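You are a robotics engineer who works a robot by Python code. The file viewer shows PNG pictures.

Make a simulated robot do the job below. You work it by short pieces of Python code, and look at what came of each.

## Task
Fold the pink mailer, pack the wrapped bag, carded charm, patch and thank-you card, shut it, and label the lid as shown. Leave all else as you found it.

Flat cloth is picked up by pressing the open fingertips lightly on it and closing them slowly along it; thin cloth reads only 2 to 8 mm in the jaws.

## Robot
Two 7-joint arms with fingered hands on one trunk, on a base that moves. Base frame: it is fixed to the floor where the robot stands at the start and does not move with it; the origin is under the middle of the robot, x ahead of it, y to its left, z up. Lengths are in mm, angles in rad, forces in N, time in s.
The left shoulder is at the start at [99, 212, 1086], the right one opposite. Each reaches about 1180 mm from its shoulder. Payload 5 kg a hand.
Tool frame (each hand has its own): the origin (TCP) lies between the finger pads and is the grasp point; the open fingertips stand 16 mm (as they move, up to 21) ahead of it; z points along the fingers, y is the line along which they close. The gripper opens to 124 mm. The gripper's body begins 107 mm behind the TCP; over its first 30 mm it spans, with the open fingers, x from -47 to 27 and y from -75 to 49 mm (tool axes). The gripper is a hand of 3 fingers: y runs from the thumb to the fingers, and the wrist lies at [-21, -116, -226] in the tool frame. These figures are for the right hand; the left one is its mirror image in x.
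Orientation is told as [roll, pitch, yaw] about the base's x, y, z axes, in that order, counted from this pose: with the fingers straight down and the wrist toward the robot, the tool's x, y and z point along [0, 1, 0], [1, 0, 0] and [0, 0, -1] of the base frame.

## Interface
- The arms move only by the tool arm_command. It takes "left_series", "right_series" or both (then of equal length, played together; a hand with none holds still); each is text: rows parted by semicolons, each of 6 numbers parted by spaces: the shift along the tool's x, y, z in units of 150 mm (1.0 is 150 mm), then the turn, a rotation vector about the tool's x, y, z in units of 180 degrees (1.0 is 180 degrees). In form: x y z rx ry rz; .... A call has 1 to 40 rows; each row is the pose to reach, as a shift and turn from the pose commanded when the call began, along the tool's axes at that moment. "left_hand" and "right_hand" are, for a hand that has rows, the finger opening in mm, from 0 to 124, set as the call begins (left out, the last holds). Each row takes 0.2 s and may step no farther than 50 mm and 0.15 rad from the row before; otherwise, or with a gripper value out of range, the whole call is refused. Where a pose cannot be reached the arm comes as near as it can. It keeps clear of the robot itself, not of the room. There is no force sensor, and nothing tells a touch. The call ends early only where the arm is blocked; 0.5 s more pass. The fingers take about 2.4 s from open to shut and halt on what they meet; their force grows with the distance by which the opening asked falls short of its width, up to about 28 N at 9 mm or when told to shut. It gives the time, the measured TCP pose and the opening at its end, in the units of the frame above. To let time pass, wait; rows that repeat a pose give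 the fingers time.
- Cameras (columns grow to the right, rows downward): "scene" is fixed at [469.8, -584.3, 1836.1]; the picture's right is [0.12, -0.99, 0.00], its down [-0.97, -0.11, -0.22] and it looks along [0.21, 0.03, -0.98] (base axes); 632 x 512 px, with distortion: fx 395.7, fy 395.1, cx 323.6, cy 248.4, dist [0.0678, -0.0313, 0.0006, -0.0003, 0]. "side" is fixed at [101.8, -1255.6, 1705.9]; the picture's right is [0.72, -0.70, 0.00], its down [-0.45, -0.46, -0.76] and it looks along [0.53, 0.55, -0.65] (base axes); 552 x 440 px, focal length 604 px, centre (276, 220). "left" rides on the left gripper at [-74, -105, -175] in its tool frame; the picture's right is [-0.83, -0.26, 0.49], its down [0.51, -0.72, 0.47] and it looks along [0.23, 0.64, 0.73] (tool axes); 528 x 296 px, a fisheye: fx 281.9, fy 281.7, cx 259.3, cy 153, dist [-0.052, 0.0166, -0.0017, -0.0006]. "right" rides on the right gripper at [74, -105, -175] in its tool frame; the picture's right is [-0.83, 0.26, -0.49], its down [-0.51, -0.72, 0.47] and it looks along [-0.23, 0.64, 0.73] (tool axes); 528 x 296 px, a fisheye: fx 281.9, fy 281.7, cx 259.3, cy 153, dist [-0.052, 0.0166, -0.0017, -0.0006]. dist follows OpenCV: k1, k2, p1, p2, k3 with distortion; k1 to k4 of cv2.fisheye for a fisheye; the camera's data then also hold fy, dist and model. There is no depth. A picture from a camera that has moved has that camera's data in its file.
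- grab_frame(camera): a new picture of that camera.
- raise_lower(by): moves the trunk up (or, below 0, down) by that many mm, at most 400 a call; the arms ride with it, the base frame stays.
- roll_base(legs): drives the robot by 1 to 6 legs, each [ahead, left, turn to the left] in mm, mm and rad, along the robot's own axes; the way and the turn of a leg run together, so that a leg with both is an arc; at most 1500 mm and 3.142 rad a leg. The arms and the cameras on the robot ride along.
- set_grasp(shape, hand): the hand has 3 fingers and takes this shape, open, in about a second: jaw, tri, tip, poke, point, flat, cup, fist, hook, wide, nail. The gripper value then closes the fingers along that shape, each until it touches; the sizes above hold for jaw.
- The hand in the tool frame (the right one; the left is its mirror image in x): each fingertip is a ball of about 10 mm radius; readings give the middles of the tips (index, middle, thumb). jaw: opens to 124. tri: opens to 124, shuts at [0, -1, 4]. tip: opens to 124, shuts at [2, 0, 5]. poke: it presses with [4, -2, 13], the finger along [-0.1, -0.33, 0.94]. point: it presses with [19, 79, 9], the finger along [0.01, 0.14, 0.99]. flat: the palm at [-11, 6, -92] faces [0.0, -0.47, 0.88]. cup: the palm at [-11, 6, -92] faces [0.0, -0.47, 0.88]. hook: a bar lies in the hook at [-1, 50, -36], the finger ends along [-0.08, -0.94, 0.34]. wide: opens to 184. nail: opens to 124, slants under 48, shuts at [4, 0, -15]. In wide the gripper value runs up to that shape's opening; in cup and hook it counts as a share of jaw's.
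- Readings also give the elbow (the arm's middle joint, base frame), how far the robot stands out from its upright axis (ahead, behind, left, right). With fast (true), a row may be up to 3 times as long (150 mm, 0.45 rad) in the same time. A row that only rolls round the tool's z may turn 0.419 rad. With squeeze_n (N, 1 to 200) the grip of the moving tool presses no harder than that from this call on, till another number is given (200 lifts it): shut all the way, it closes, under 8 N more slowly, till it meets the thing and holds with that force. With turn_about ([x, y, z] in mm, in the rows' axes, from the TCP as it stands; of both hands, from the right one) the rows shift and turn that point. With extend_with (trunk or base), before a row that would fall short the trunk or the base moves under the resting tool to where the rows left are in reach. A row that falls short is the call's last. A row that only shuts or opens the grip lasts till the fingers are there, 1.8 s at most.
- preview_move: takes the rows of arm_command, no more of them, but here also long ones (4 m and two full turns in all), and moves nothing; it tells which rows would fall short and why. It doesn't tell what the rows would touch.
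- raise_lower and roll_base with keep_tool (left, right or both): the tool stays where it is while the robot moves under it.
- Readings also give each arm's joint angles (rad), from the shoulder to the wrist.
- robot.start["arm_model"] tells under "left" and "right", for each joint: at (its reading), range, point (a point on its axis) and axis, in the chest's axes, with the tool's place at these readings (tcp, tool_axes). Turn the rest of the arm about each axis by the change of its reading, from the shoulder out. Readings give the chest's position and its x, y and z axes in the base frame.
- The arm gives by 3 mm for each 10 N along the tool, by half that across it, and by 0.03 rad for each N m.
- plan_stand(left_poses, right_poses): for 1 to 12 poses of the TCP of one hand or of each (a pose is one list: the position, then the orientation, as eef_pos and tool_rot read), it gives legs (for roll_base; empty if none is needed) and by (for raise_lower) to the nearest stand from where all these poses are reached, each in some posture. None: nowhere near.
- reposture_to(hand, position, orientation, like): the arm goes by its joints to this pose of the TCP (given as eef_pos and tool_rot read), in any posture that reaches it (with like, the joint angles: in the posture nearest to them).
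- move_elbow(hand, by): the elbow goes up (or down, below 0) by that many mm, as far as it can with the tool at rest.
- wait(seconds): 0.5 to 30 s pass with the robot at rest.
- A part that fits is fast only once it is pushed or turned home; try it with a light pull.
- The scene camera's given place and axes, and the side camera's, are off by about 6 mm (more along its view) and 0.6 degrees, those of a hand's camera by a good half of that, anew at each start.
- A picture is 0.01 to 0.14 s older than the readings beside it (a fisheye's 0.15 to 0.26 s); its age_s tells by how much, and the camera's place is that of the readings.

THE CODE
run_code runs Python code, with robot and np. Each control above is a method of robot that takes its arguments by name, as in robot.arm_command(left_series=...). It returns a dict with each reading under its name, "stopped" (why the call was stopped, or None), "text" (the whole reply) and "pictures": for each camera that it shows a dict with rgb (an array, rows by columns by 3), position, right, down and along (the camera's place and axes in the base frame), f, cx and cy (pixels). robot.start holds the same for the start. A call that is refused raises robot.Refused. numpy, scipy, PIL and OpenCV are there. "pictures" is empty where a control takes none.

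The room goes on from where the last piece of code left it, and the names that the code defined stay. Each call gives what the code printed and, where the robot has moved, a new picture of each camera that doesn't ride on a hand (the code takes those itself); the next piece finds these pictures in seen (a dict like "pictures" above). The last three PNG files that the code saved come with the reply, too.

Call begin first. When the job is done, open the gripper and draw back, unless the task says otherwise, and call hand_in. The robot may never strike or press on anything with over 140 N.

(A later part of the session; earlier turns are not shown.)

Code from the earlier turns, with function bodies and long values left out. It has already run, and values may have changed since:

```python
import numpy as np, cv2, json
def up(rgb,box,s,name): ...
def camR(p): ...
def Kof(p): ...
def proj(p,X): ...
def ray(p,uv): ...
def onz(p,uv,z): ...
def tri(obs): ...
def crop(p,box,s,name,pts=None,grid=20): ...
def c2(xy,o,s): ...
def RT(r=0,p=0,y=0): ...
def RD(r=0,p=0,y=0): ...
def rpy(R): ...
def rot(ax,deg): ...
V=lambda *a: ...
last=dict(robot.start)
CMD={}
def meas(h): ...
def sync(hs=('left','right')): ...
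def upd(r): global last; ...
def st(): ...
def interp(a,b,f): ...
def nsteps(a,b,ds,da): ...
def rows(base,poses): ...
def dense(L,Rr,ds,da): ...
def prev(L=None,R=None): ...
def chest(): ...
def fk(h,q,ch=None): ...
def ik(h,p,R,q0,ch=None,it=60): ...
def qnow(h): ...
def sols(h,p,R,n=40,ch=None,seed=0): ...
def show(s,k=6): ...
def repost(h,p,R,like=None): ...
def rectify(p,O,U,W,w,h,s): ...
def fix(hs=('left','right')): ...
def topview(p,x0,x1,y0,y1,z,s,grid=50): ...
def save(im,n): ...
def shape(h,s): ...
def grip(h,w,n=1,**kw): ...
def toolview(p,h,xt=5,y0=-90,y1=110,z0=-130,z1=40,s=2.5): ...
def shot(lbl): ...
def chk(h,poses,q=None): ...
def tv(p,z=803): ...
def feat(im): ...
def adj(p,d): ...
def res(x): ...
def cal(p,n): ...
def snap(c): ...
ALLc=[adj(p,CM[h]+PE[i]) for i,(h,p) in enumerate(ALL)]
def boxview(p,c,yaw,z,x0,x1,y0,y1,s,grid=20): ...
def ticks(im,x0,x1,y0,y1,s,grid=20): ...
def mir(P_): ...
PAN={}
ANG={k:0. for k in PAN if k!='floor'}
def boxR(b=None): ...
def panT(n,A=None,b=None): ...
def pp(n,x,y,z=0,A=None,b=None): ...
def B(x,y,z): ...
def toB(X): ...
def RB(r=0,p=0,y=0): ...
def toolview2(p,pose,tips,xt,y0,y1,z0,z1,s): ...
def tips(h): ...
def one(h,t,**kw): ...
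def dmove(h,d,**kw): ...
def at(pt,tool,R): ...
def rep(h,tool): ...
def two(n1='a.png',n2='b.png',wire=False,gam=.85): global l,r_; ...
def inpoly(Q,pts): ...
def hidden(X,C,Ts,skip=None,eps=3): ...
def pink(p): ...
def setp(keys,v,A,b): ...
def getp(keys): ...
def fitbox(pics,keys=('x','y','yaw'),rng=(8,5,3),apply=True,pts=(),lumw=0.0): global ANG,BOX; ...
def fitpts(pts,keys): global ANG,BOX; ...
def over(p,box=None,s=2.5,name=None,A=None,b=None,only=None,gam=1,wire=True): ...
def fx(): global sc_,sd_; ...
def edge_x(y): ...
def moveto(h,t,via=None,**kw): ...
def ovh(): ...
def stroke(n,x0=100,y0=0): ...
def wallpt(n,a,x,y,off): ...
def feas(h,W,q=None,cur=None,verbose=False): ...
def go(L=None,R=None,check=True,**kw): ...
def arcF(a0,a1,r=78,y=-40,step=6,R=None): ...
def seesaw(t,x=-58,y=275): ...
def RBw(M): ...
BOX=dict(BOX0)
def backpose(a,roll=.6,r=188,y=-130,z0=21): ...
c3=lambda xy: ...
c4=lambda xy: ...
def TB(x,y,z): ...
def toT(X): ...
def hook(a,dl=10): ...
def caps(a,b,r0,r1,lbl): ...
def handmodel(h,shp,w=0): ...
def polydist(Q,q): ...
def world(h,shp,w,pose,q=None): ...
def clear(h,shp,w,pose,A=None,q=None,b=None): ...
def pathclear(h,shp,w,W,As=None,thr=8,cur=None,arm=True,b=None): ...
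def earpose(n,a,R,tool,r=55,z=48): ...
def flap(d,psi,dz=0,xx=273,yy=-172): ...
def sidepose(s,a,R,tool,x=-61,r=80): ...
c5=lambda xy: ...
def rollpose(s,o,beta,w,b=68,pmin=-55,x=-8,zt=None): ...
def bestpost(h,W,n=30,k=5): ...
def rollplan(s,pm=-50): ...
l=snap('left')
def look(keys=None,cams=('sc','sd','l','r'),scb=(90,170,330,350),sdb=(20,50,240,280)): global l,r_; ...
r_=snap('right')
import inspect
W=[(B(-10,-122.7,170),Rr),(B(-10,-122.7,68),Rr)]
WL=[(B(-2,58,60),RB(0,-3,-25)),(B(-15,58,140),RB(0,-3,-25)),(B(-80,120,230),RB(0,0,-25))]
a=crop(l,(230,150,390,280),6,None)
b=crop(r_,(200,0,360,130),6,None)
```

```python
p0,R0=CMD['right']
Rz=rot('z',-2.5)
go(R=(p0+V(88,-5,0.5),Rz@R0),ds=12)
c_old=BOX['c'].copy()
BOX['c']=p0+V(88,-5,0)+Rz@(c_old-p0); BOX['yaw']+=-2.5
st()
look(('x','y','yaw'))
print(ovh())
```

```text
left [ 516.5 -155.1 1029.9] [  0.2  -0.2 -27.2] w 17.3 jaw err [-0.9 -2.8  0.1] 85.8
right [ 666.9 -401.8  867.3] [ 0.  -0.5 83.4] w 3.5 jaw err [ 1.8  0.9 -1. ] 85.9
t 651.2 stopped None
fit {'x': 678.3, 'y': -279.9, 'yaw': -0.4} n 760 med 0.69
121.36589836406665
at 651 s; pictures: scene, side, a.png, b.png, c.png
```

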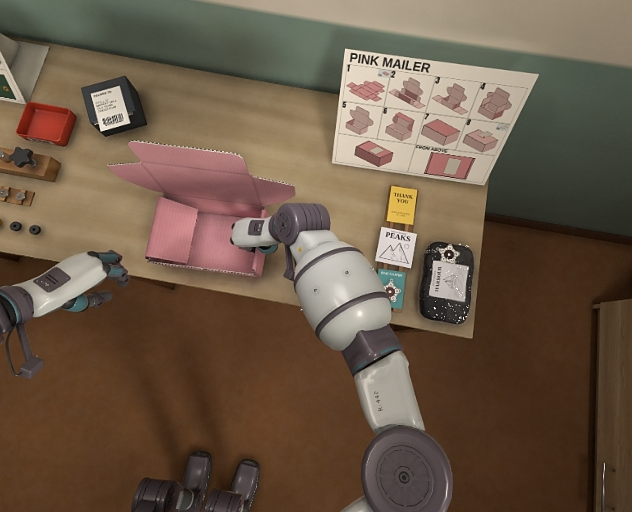

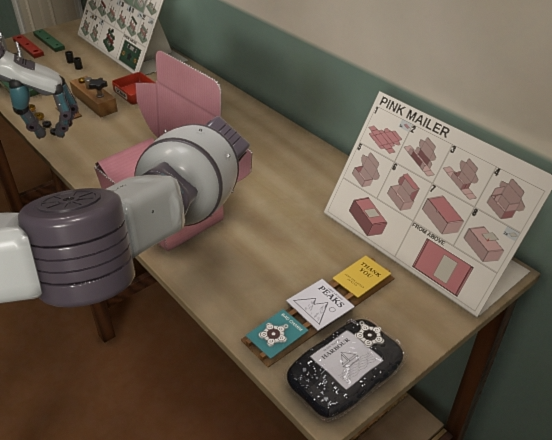

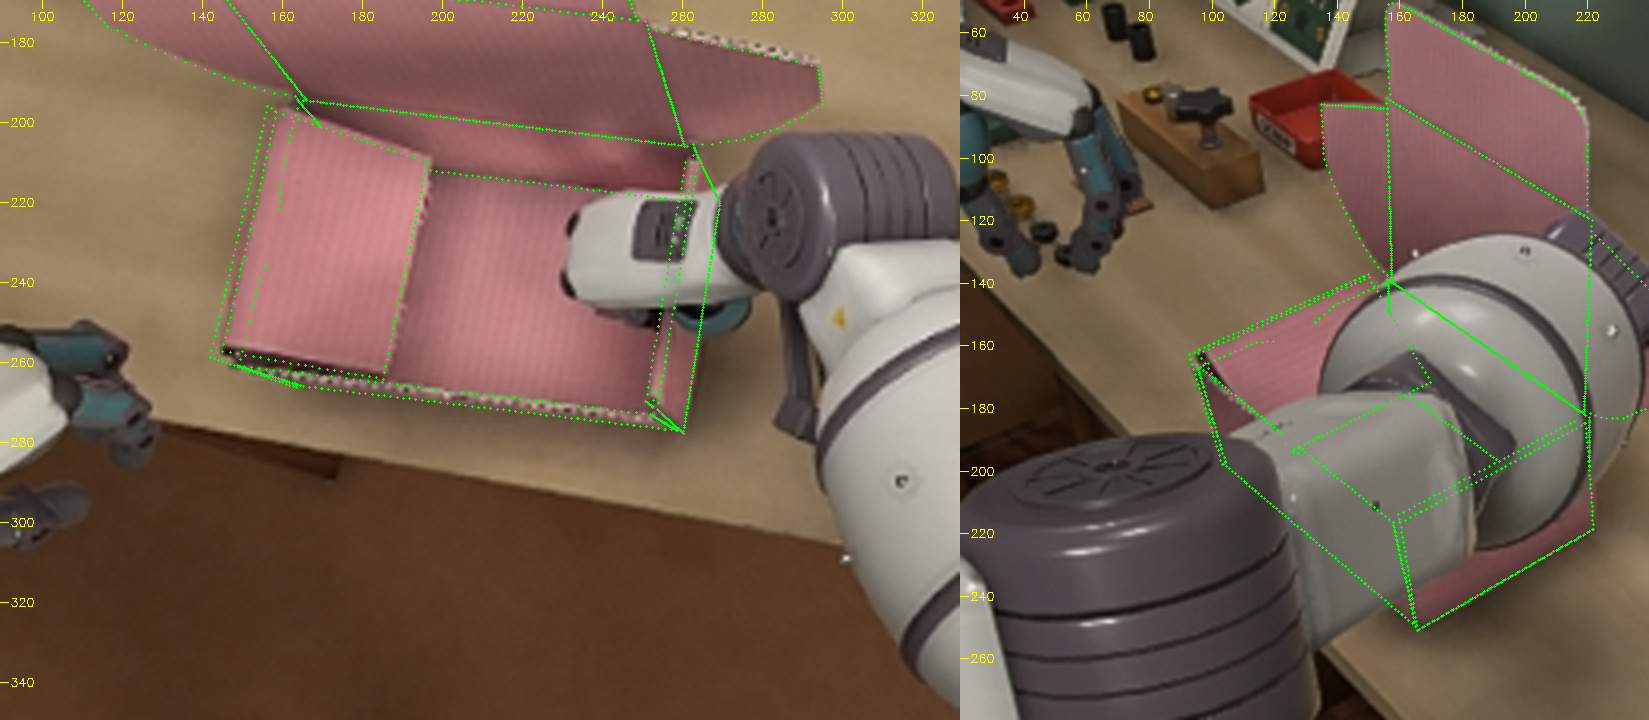

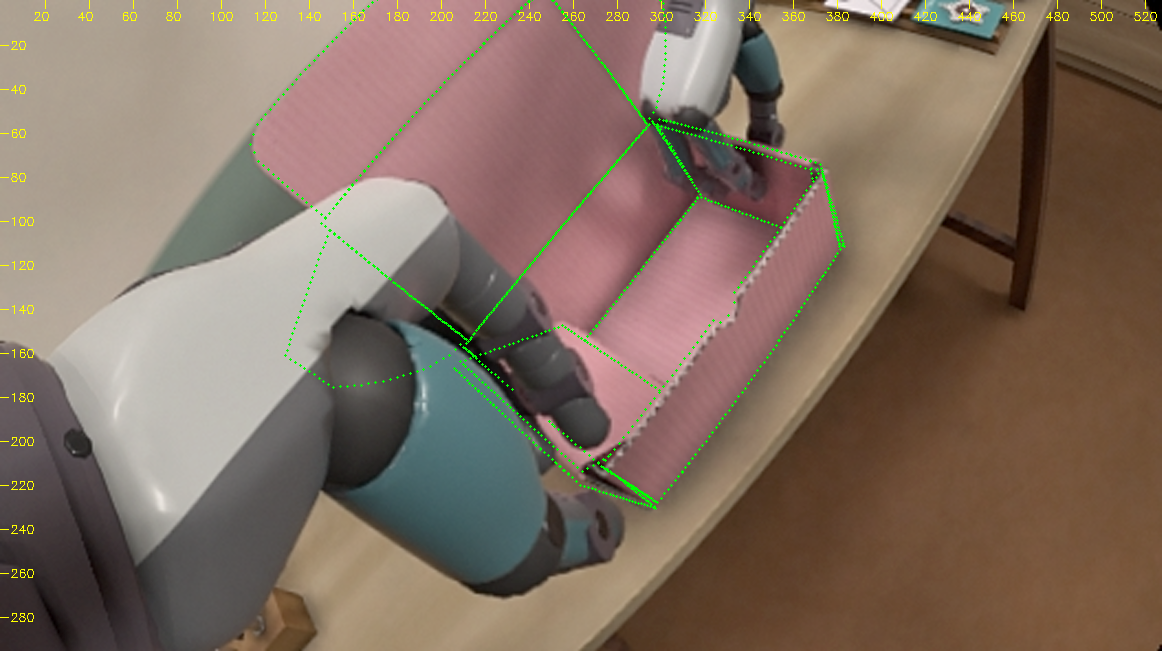

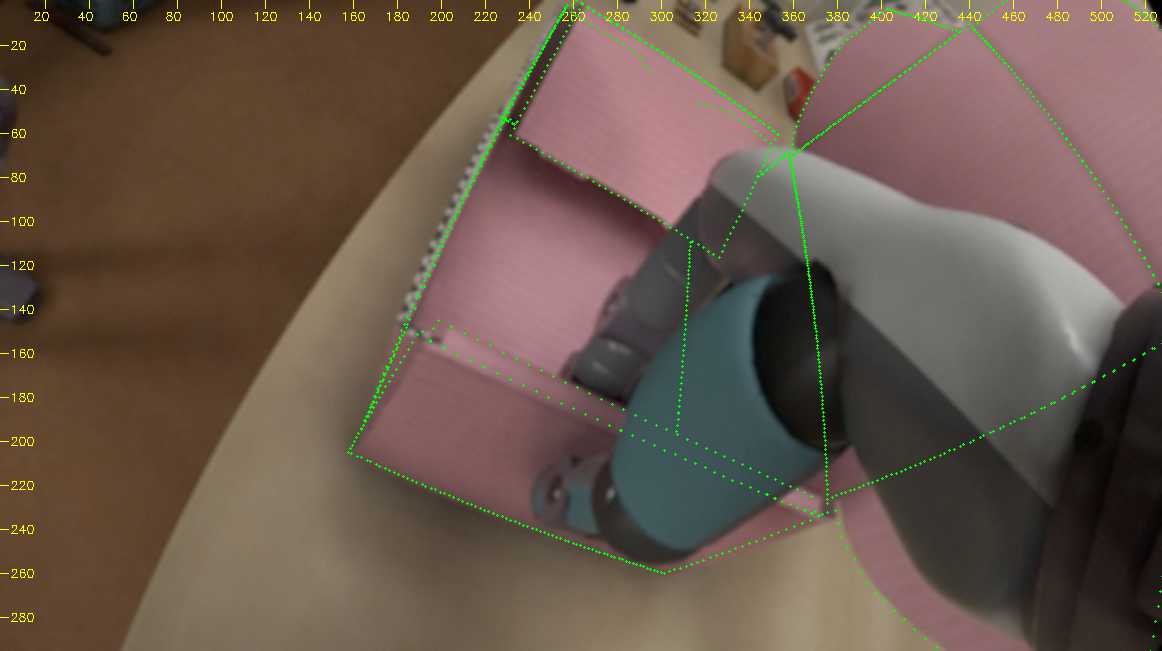

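```python
sync(['left'])
Rl=RB(0,0,-88)
WL=[(B(-8,95,190),Rl),(B(-8,92,100),Rl),(B(-8,92,55),Rl),(B(-8,122.7,36),Rl)]
o=bestpost('left',WL)
feas('left',WL,verbose=True)
pathclear('left','jaw',100,WL[:3],thr=15)
A_=dict(ANG); 
for z in (50,40,30,24):
    print(z,{k:round(v) for k,v in clear('left','jaw',4,(B(-8,122.7,z),Rl),{**ANG,'iL':90,'rL':90,'oL':90},None,None).items() if v<12})
```

```text
0.60 1083 [1.93, 0.67, -1.34, 1.76, 0.91, -1.41, 1.08] [1.76, 0.71, -1.42, 1.73, 0.74, -1.22, 1.12]
0.57 1178 [2.22, 0.68, -1.72, 1.76, -2.08, 1.21, -1.93] [2.05, 0.7, -1.81, 1.73, -2.29, 1.05, -1.84]
0.49 1106 [2.0, 0.68, -1.43, 1.76, -2.19, 1.36, -2.03] [1.83, 0.72, -1.52, 1.73, -2.37, 1.18, -1.98]
0.36 963 [1.6, 0.53, -0.87, 1.76, 0.67, -1.64, 0.85] [1.41, 0.6, -0.93, 1.73, 0.55, -1.41, 0.86]
0.26 960 [1.6, 0.53, -0.86, 1.76, -2.48, 1.65, -2.3] [1.41, 0.59, -0.92, 1.73, -2.59, 1.42, -2.29]
left ok margin 0.03 lowest elbow 1160 [1.99, 0.71, -1.74, 1.73, 0.83, -1.08, 1.27]
left clear: thumb2/iL -12@2, thumbtip/iL -11@2, middle2/iL -11@2, middletip/iL -11@2, index2/iL -8@2, indextip/iL -7@2, middle1/iL -1@2, thumb2/F -1@2, thumbtip/F 0@2, middle2/eBL 5@2, middle1/eBL 5@2, middletip/eBL 6@2, middle1/B 11@2, middle2/B 11@2, middle1/lid 12@2, thumb1/F 12@2, middle2/lid 12@2, index1/iL 14@2, thumb2/eFL 15@2, middle1/dL 15@2, middle1/rL 15@2
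50 {(np.str_('indextip'), 'eFL'): 0, (np.str_('thumb1'), 'eFL'): -4, (np.str_('thumb2'), 'eFL'): -12, (np.str_('thumbtip'), 'eFL'): -11, (np.str_('middletip'), 'eFL'): 7, (np.str_('index2'), 'eFL'): 5, (np.str_('middle2'), 'eBL'): 1, (np.str_('indextip'), 'eBL'): -3, (np.str_('middletip'), 'eBL'): 4, (np.str_('index1'), 'eBL'): -2, (np.str_('index2'), 'eBL'): -3, (np.str_('middle1'), 'eBL'): 0, (np.str_('middle2'), 'oL'): -3, (np.str_('indextip'), 'oL'): 1, (np.str_('thumb1'), 'oL'): -7, (np.str_('thumb2'), 'oL'): -11, (np.str_('thumbtip'), 'oL'): -9, (np.str_('middletip'), 'oL'): 0, (np.str_('index1'), 'oL'): 2, (np.str_('index2'), 'oL'): 1, (np.str_('middle1'), 'oL'): -4, (np.str_('middle2'), 'rL'): 2, (np.str_('thumb1'), 'rL'): -7, (np.str_('thumb2'), 'rL'): -13, (np.str_('index1'), 'rL'): -5, (np.str_('index2'), 'rL'): 1, (np.str_('middle1'), 'rL'): -4, (np.str_('middle2'), 'iL'): 4, (np.str_('indextip'), 'iL'): -6, (np.str_('thumb1'), 'iL'): -6, (np.str_('thumb2'), 'iL'): -9, (np.str_('thumbtip'), 'iL'): -7, (np.str_('middletip'), 'iL'): 7, (np.str_('index1'), 'iL'): -6, (np.str_('index2'), 'iL'): -7, (np.str_('middle1'), 'iL'): 4}
40 {(np.str_('indextip'), 'eFL'): 0, (np.str_('thumb1'), 'eFL'): -13, (np.str_('thumb2'), 'eFL'): -12, (np.str_('thumbtip'), 'eFL'): -11, (np.str_('middletip'), 'eFL'): 7, (np.str_('index2'), 'eFL'): 5, (np.str_('middle2'), 'eBL'): 1, (np.str_('indextip'), 'eBL'): -3, (np.str_('middletip'), 'eBL'): 4, (np.str_('index1'), 'eBL'): -2, (np.str_('index2'), 'eBL'): -3, (np.str_('middle1'), 'eBL'): 0, (np.str_('middle2'), 'oL'): -3, (np.str_('indextip'), 'oL'): 1, (np.str_('thumb1'), 'oL'): -15, (np.str_('thumb2'), 'oL'): -12, (np.str_('thumbtip'), 'oL'): -9, (np.str_('middletip'), 'oL'): 0, (np.str_('index1'), 'oL'): 2, (np.str_('index2'), 'oL'):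 1, (np.str_('middle1'), 'oL'): -4, (np.str_('middle2'), 'rL'): 11, (np.str_('thumb1'), 'rL'): -17, (np.str_('thumb2'), 'rL'): -14, (np.str_('index1'), 'rL'): -5, (np.str_('index2'), 'rL'): 10, (np.str_('middle1'), 'rL'): -4, (np.str_('middle2'), 'iL'): 4, (np.str_('indextip'), 'iL'): -6, (np.str_('thumb1'), 'iL'): -12, (np.str_('thumb2'), 'iL'): -9, (np.str_('thumbtip'), 'iL'): -7, (np.str_('middletip'), 'iL'): 7, (np.str_('index1'), 'iL'): -6, (np.str_('index2'), 'iL'): -7, (np.str_('middle1'), 'iL'): 3}
30 {(np.str_('indextip'), 'eFL'): 0, (np.str_('thumb1'), 'eFL'): -15, (np.str_('thumb2'), 'eFL'): -12, (np.str_('thumbtip'), 'eFL'): -11, (np.str_('middletip'), 'eFL'): 6, (np.str_('index2'), 'eFL'): 4, (np.str_('middle2'), 'eBL'): 1, (np.str_('indextip'), 'eBL'): -3, (np.str_('middletip'), 'eBL'): 4, (np.str_('index1'), 'eBL'): -2, (np.str_('index2'), 'eBL'): -3, (np.str_('middle1'), 'eBL'): -1, (np.str_('middle2'), 'oL'): -3, (np.str_('indextip'), 'oL'): 1, (np.str_('thumb1'), 'oL'): -15, (np.str_('thumb2'), 'oL'): -12, (np.str_('thumbtip'), 'oL'): -9, (np.str_('middletip'), 'oL'): 0, (np.str_('index1'), 'oL'): 2, (np.str_('index2'), 'oL'): 1, (np.str_('middle1'), 'oL'): -5, (np.str_('thumb1'), 'rL'): -17, (np.str_('thumb2'), 'rL'): -4, (np.str_('index1'), 'rL'): -4, (np.str_('middle1'), 'rL'): -4, (np.str_('middle2'), 'iL'): 4, (np.str_('indextip'), 'iL'): -6, (np.str_('thumb1'), 'iL'): -13, (np.str_('thumb2'), 'iL'): -9, (np.str_('thumbtip'), 'iL'): -7, (np.str_('middletip'), 'iL'): 7, (np.str_('index1'), 'iL'): -6, (np.str_('index2'), 'iL'): -7, (np.str_('middle1'), 'iL'): 3}
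24 {(np.str_('indextip'), 'floor'): 7, (np.str_('thumbtip'), 'floor'): 8, (np.str_('middletip'), 'floor'): 10, (np.str_('indextip'), 'eFL'): 0, (np.str_('thumb1'), 'eFL'): -17, (np.str_('thumb2'), 'eFL'): -12, (np.str_('thumbtip'), 'eFL'): -11, (np.str_('middletip'), 'eFL'): 6, (np.str_('index2'), 'eFL'): 4, (np.str_('middle2'), 'eBL'): 1, (np.str_('indextip'), 'eBL'): -3, (np.str_('middletip'), 'eBL'): 4, (np.str_('index1'), 'eBL'): -2, (np.str_('index2'), 'eBL'): -3, (np.str_('middle1'), 'eBL'): -1, (np.str_('palm'), 'oL'): 10, (np.str_('middle2'), 'oL'): -3, (np.str_('indextip'), 'oL'): 1, (np.str_('thumb1'), 'oL'): -15, (np.str_('thumb2'), 'oL'): -12, (np.str_('thumbtip'), 'oL'): -9, (np.str_('middletip'), 'oL'): 0, (np.str_('index1'), 'oL'): 2, (np.str_('index2'), 'oL'): 1, (np.str_('middle1'), 'oL'): -5, (np.str_('palm'), 'rL'): 8, (np.str_('thumb1'), 'rL'): -17, (np.str_('thumb2'), 'rL'): 2, (np.str_('index1'), 'rL'): -5, (np.str_('middle1'), 'rL'): -5, (np.str_('palm'), 'iL'): 8, (np.str_('middle2'), 'iL'): 4, (np.str_('indextip'), 'iL'): -6, (np.str_('thumb1'), 'iL'): -15, (np.str_('thumb2'), 'iL'): -9, (np.str_('thumbtip'), 'iL'): -7, (np.str_('middletip'), 'iL'): 7, (np.str_('index1'), 'iL'): -6, (np.str_('index2'), 'iL'): -7, (np.str_('middle1'), 'iL'): 3, (np.str_('indextip'), 'table'): 9, (np.str_('thumbtip'), 'table'): 10, (np.str_('middletip'), 'table'): 9}
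at 651 s; pictures: none, as the robot has not moved
```

```python
R0=np.array([[0,1,0],[1,0,0],[0,0,-1.]]).T
import types
used=set()
def names(c):
    s=set(c.co_names)
    for k in c.co_consts:
        if isinstance(k,types.CodeType): s|=names(k)
    return s
G_=globals()
for k,v in list(G_.items()):
    if isinstance(v,types.FunctionType) and v.__globals__ is G_: used|=names(v.__code__)
print(sorted(n for n in used if n in G_ and not isinstance(G_[n],(types.FunctionType,types.ModuleType))))
print(sorted(k for k,v in G_.items() if isinstance(v,types.FunctionType) and v.__globals__ is G_))
sync(['left']); st()
Rl=RB(0,0,-88)
WL=[(B(-8,95,190),Rl),(B(-8,92,100),Rl),(B(-8,92,55),Rl),(B(-8,122.7,36),Rl)]
o=bestpost('left',WL)
feas('left',WL,verbose=True)
pathclear('left','jaw',100,WL[:3],thr=15)
for z in (50,40,30,24):
    print(z,{str(k[0])+'/'+k[1]:round(v) for k,v in clear('left','jaw',4,(B(-8,122.7,z),Rl),{**ANG,'iL':90,'rL':90,'oL':90},None,None).items() if v<8})
```

```text
['ALL', 'AM', 'ANG', 'BOX', 'CM', 'CMD', 'EX', 'F0', 'FP', 'FT', 'HP', 'LOG', 'MD', 'MT', 'PAN', 'R0', 'Rf', 'Rl', 'Rot', 'Rp', 'SAMP', 'T', 'TT', 'ZT', 'byI', 'ims', 'l', 'last', 'nF', 'nI', 'r_', 'robot', 'sc_', 'sd_', 'x']
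['B', 'Kof', 'RB', 'RBw', 'RD', 'RT', 'TB', 'V', '_go', '_snap', 'adj', 'arcF', 'at', 'backpose', 'bestpost', 'boxR', 'boxview', 'c2', 'c3', 'c4', 'c5', 'cal', 'camR', 'caps', 'chest', 'chk', 'clear', 'crop', 'dense', 'dmove', 'earpose', 'edge_x', 'f', 'feas', 'feat', 'fitbox', 'fitpts', 'fix', 'fk', 'flap', 'fx', 'getp', 'go', 'go0', 'grip', 'handmodel', 'hidden', 'hook', 'ik', 'inpoly', 'interp', 'look', 'm', 'meas', 'mir', 'moveto', 'names', 'nsteps', 'one', 'onz', 'over', 'ovh', 'panT', 'pathclear', 'pink', 'polydist', 'pp', 'prev', 'proj', 'qnow', 'ray', 'rectify', 'rep', 'repost', 'res', 'rollplan', 'rollpose', 'rot', 'rows', 'rpy', 'save', 'seesaw', 'setp', 'shape', 'shot', 'show', 'sidepose', 'snap', 'sols', 'st', 'stroke', 'sync', 'ticks', 'tips', 'toB', 'toT', 'toolview', 'toolview2', 'topview', 'tri', 'tv', 'two', 'up', 'upd', 'wallpt', 'world']
left [ 516.5 -155.1 1029.9] [  0.2  -0.2 -27.2] w 17.3 jaw err [0. 0. 0.] 0.0
right [ 666.9 -401.8  867.3] [ 0.  -0.5 83.4] w 3.5 jaw err [ 1.8  0.9 -1. ] 0.6
t 651.2 stopped None
0.72 1078 [1.92, 0.63, -1.26, 1.35, 1.86, -1.29, -0.82] [1.75, 0.64, -1.3, 1.31, 1.82, -1.15, -0.98]
0.70 1093 [1.97, 0.64, -1.35, 1.36, -1.23, 1.25, 2.31] [1.79, 0.65, -1.38, 1.31, -1.27, 1.12, 2.15]
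0.56 1215 [2.35, 0.61, -1.99, 1.36, -0.74, 0.97, 2.1] [2.15, 0.62, -2.01, 1.31, -0.77, 0.85, 1.96]
0.03 1182 [-0.89, 2.51, 1.33, 1.36, 2.25, -1.03, -0.97] [-1.08, 2.5, 1.3, 1.31, 2.22, -0.91, -1.11]
0.03 891 [1.47, 0.13, -0.18, 1.36, 0.97, -1.98, -0.93] [1.29, 0.18, -0.19, 1.31, 0.94, -1.82, -1.1]
left ok margin 0.43 lowest elbow 1070 [1.72, 0.64, -1.26, 1.31, 1.79, -1.17, -0.97]
left clear: thumb2/oL -7@2, thumb2/rL -7@2, thumb1/rL -1@2, thumb1/oL -1@2, thumb2/iL -1@2, thumb1/iL -1@2, thumbtip/rL 2@1, thumbtip/oL 2@1, thumbtip/iL 9@2, thumb2/eFL 12@2
50 {'indextip/eFL': 1, 'thumbtip/eFL': 1, 'middletip/eFL': 6, 'index2/eFL': 6, 'thumbtip/eBL': 7, 'middletip/eBL': 0, 'indextip/oL': 5, 'thumb2/oL': 7, 'thumbtip/oL': -3, 'middletip/oL': 4, 'middle2/iL': 8, 'indextip/iL': -2, 'thumbtip/iL': 5, 'middletip/iL': -3, 'index2/iL': 3}
40 {'indextip/eFL': 1, 'thumbtip/eFL': 1, 'middletip/eFL': 5, 'index2/eFL': 6, 'thumbtip/eBL': 7, 'middletip/eBL': 0, 'indextip/oL': 5, 'thumb2/oL': 7, 'thumbtip/oL': -3, 'middletip/oL': 4, 'middle2/iL': 8, 'indextip/iL': -2, 'thumbtip/iL': 5, 'middletip/iL': -3, 'index2/iL': 3}
30 {'indextip/eFL': 1, 'thumbtip/eFL': 1, 'middletip/eFL': 5, 'index2/eFL': 6, 'thumbtip/eBL': 6, 'middletip/eBL': 0, 'indextip/oL': 5, 'thumb2/oL': 7, 'thumbtip/oL': -3, 'middletip/oL': 4, 'middle2/iL': 8, 'indextip/iL': -2, 'thumbtip/iL': 5, 'middletip/iL': -3, 'index2/iL': 3}
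24 {'indextip/floor': 7, 'middletip/floor': 7, 'indextip/eFL': 1, 'thumbtip/eFL': 1, 'middletip/eFL': 5, 'index2/eFL': 6, 'thumbtip/eBL': 6, 'middletip/eBL': 0, 'indextip/oL': 5, 'thumb2/oL': 7, 'thumbtip/oL': -3, 'middletip/oL': 4, 'middle2/iL': 8, 'indextip/iL': -2, 'thumbtip/iL': 5, 'middletip/iL': -3, 'index2/iL': 3}
at 651 s; pictures: none, as the robot has not moved
```

```python
print([k for k,v in G_.items() if isinstance(v,types.FunctionType) and v.__globals__ is G_ and 'Rl' in names(v.__code__)])
QL=RB(0,0,-88)
WL=[(B(-4,104,190),QL),(B(-4,104,100),QL),(B(-4,104,36),QL)]
pathclear('left','jaw',112,WL,thr=12)
go(L=WL[0],lh=112); fix(['left'])
go(L=WL[1:])
ims_=[]
for w,y in [(70,104),(40,112),(20,119)]:
    go(L=(B(-4,y,34),QL),lh=w,hold=2)
    r_=snap('right'); ims_.append(crop(r_,(200,0,380,130),3.5,None))
    print(w,np.round([toB(t) for t in tips('left')],1).tolist())
save(np.hstack(ims_),'a.png')
```

```text
['seesaw']
left clear: thumb1/rL -4@2, thumb1/oL -4@2, thumb1/iL 2@2, thumb2/oL 2@2, thumb2/rL 2@2, index2/iL 8@2, middletip/iL 9@2, indextip/iL 9@2, thumb2/iL 9@2, middle2/iL 10@2
70 [[-11.4, 49.8, 29.7], [13.8, 55.9, 29.9], [-5.8, 150.2, 30.4]]
40 [[-11.0, 78.3, 29.5], [12.7, 82.5, 30.0], [-5.0, 142.8, 33.4]]
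20 [[-11.9, 82.2, 30.1], [12.4, 85.0, 31.4], [-6.3, 145.5, 34.7]]
at 659 s; pictures: scene, side, a.png
```

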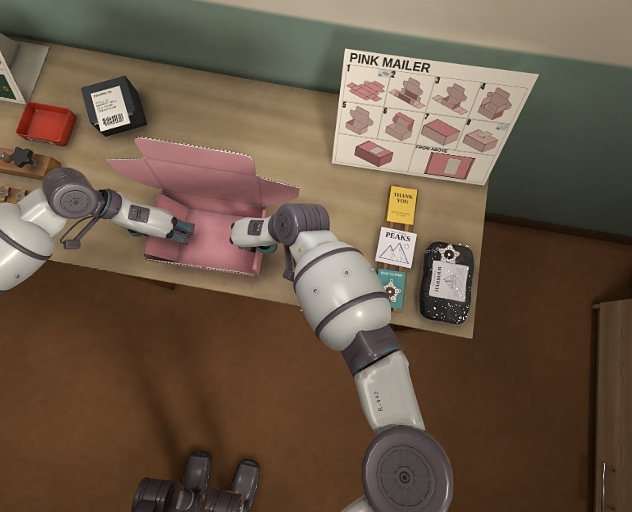

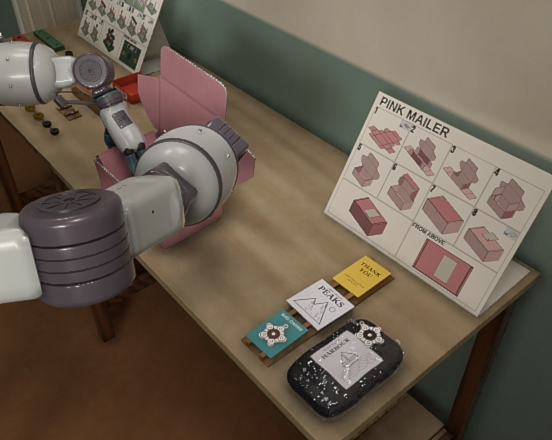

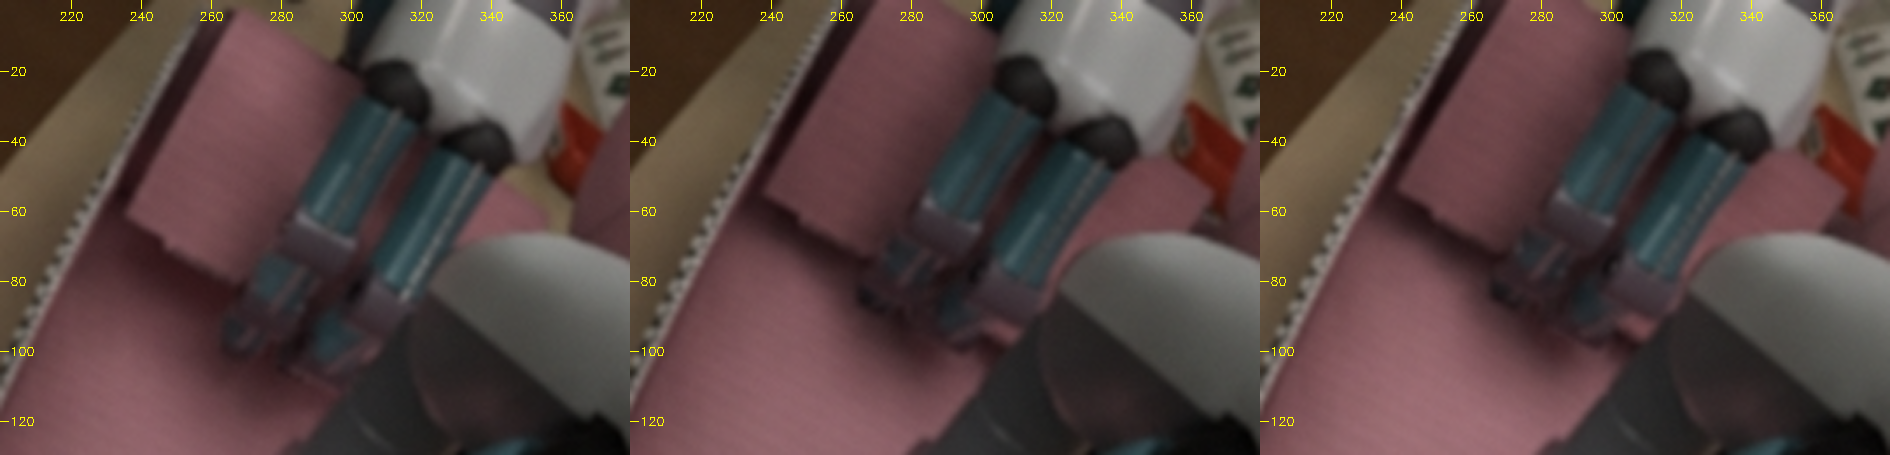

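```python
st(); print(last['text'][-1500:])
look(scb=(100,120,320,300),sdb=(70,40,270,260))
```

```text
left [ 674.9 -162.5  835.6] [  0.2   0.7 -88.1] w 45.4 jaw err [-0.2 -1.6  1.8] 0.8
right [ 667.1 -399.1  868.2] [-0.  -0.5 83.1] w 3.6 jaw err [ 2.   3.6 -0.1] 0.5
t 659.3 stopped None
taken
at 659 s; pictures: a.png, b.png, c.png
```

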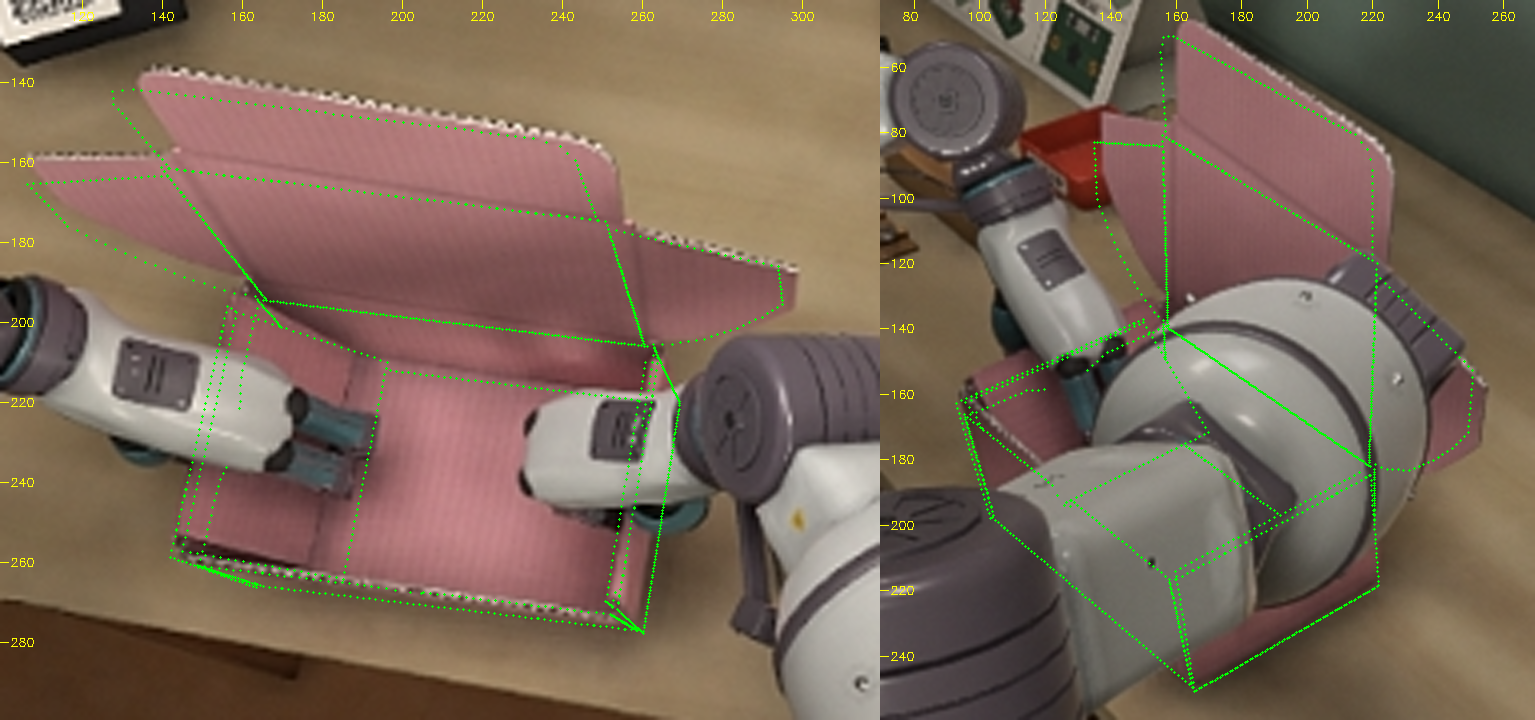

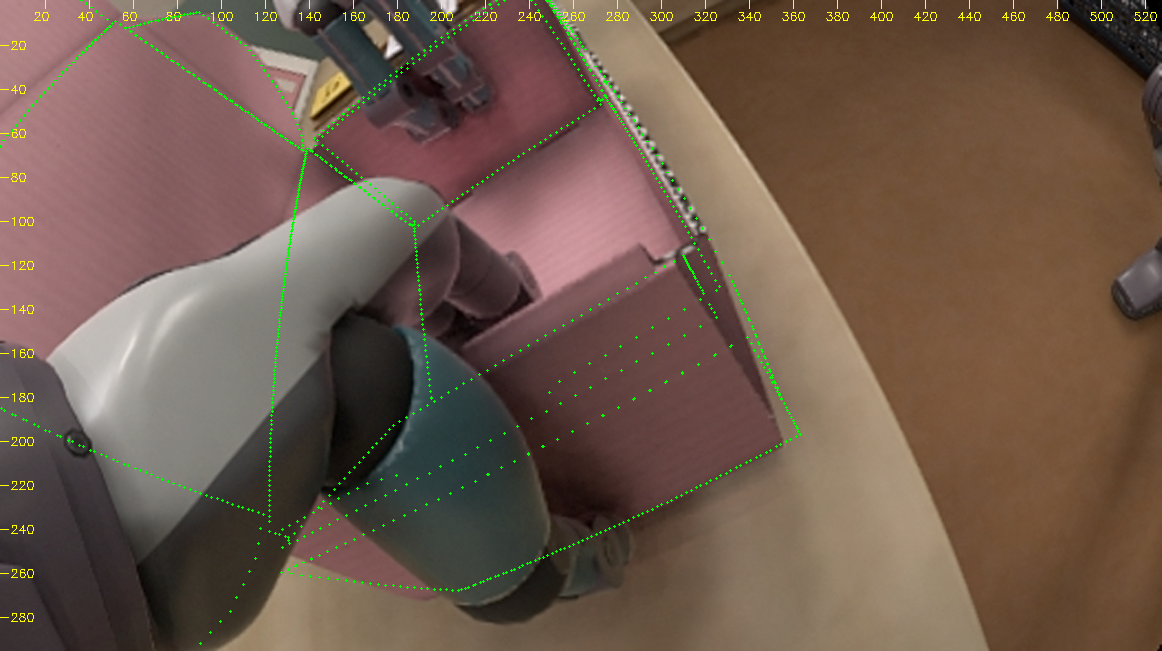

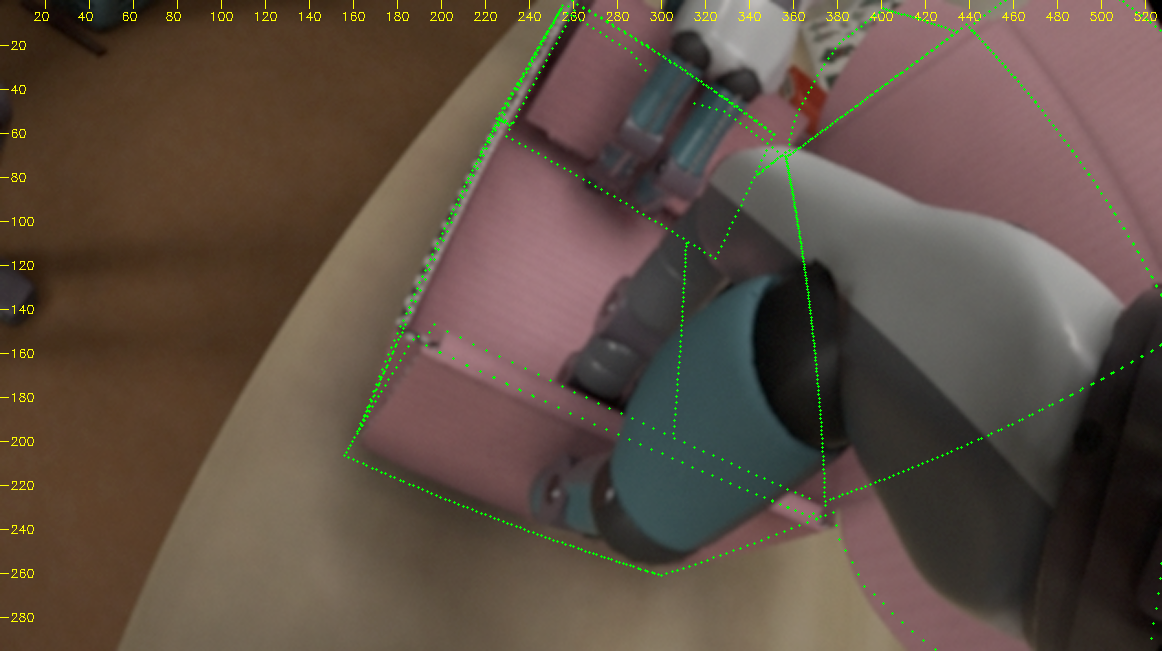

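```python
go(L=(B(-4,117,25),QL))
print(np.round([toB(t) for t in tips('left')],1).tolist())
go(L=(B(-4,116,25),QL),lh=56,hold=2,squeeze_n=28)
go(L=(B(-4,116,44),QL))
ims_=[]
r_=snap('right'); ims_.append(crop(r_,(200,0,380,130),3.5,None))
for w,y,z in [(24,119,36),(0,122.7,31)]:
    go(L=(B(-4,y,z),QL),lh=w,hold=4)
    r_=snap('right'); ims_.append(crop(r_,(200,0,380,130),3.5,None))
    print(w,np.round([toB(t) for t in tips('left')],1).tolist())
ANG.update(oL=90,rL=90,iL=90)
look(scb=(100,120,320,300),sdb=(70,40,270,260))
save(np.hstack(ims_),'c.png')
```

```text
[[-11.8, 79.9, 23.8], [12.5, 82.6, 25.1], [-6.2, 143.1, 27.5]]
24 [[-10.8, 99.6, 34.8], [12.6, 95.8, 35.0], [-5.9, 138.4, 35.9]]
0 [[-10.3, 111.3, 29.8], [13.9, 111.1, 27.9], [-2.7, 134.8, 29.1]]
at 665 s; pictures: scene, side, a.png, b.png, c.png
```

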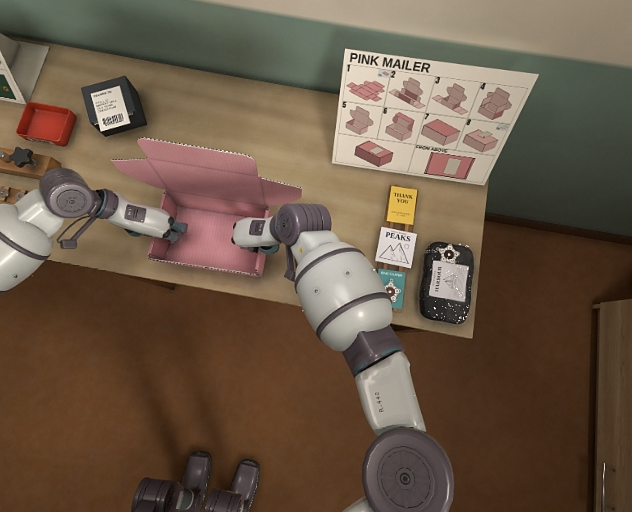

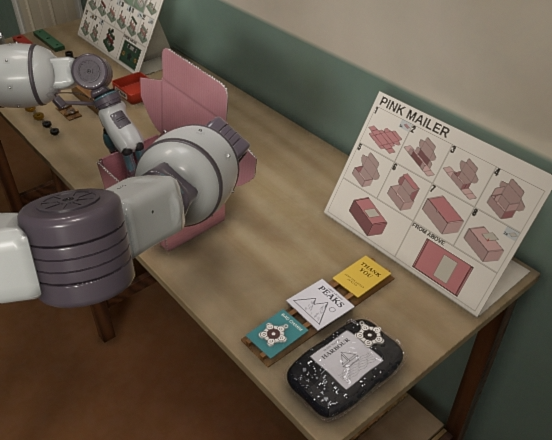

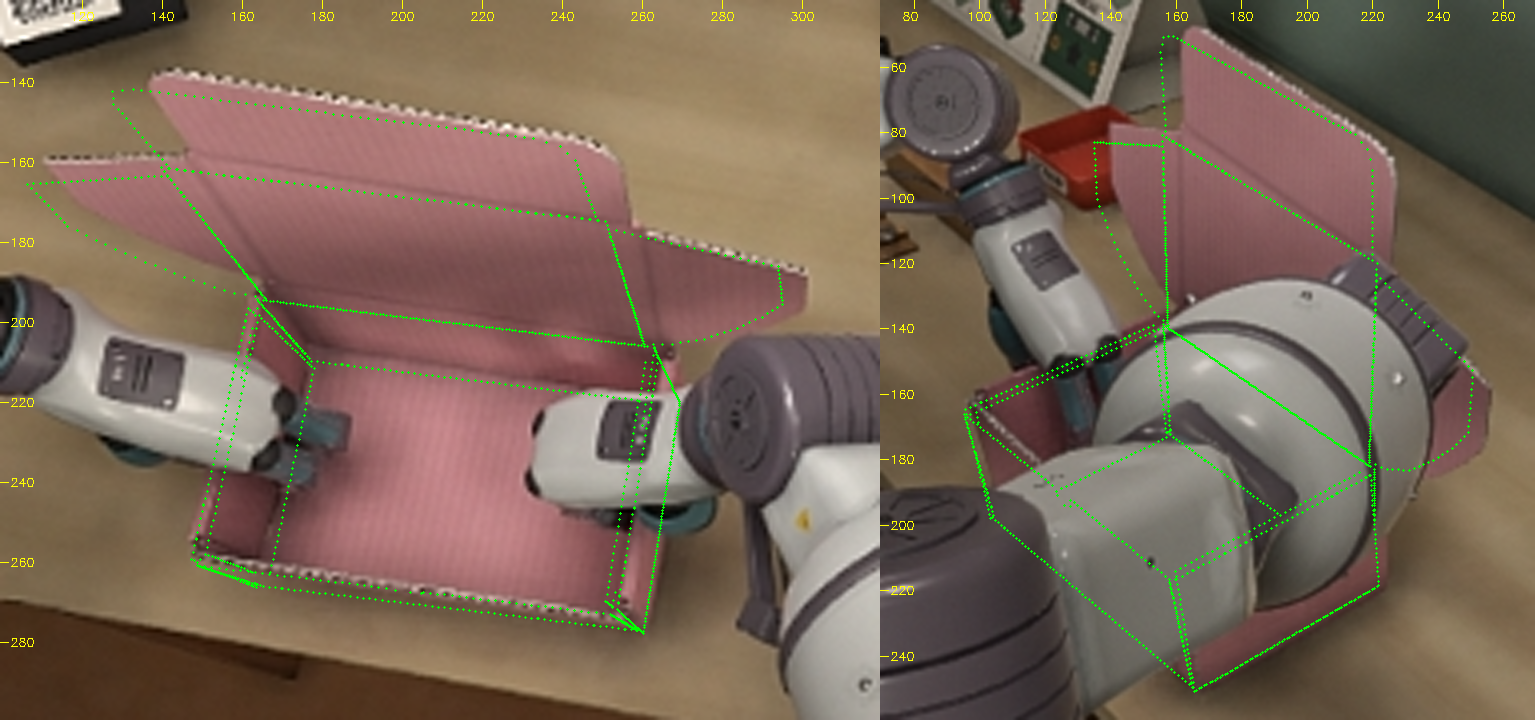

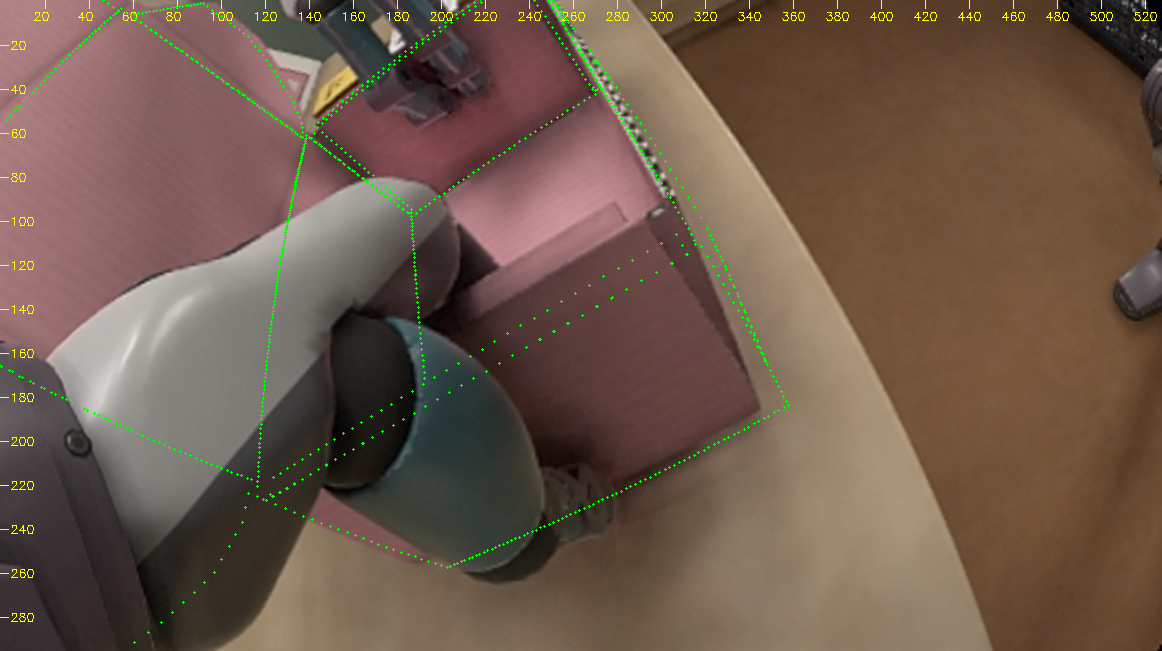

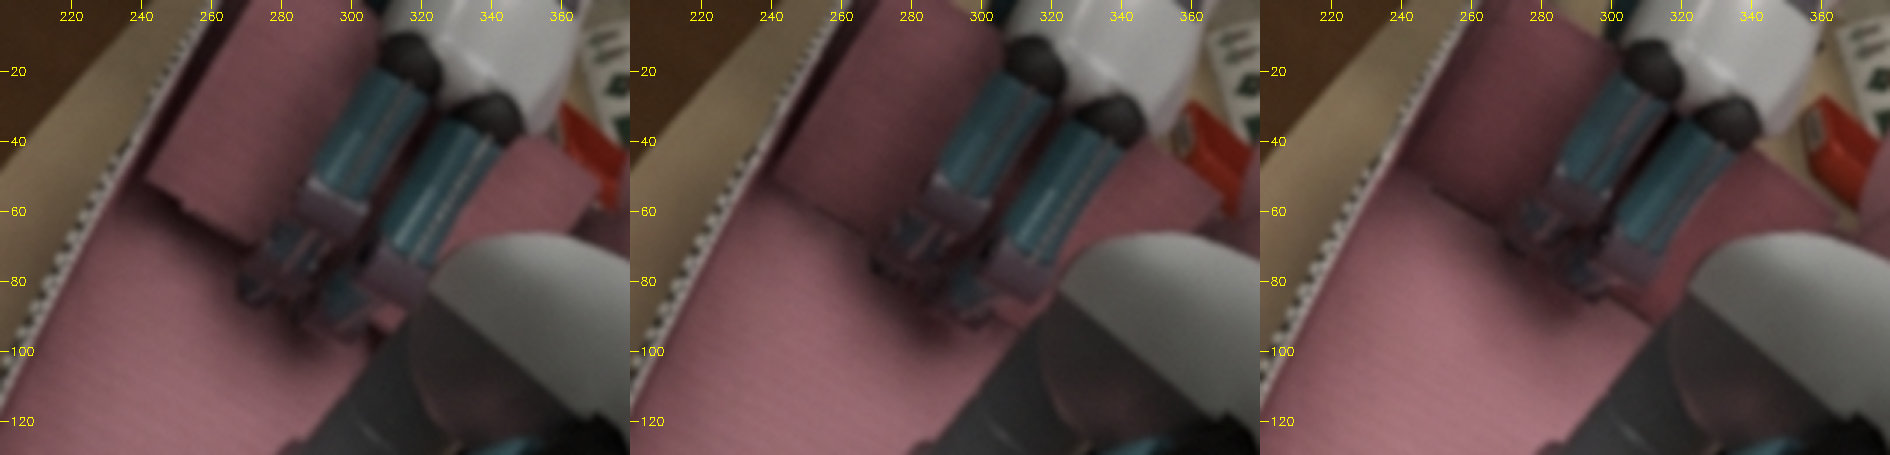

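```python
go(L=(B(-4,122.7,27),QL),hold=2)
ims_=[]
r_=snap('right'); ims_.append(crop(r_,(220,0,380,110),4,None))
go(L=(B(-4,118,29),QL),lh=56,hold=4)
r_=snap('right'); ims_.append(crop(r_,(220,0,380,110),4,None))
go(L=[(B(-4,118,150),QL),(B(-30,150,200),QL)])
r_=snap('right'); ims_.append(crop(r_,(220,0,380,110),4,None))
look(('x','y','yaw','rx','ry','oL','oR','F','B','lid'),scb=(100,120,320,300),sdb=(70,40,270,260))
save(np.hstack(ims_),'c.png')
```

```text
fit {'x': 684.3, 'y': -278.5, 'yaw': -2.0, 'rx': 0.6, 'ry': -0.6, 'oL': 82.3, 'oR': 85.7, 'F': 86.8, 'B': 85.2, 'lid': -1.6} n 755 med 0.64
at 669 s; pictures: scene, side, a.png, b.png, c.png
```

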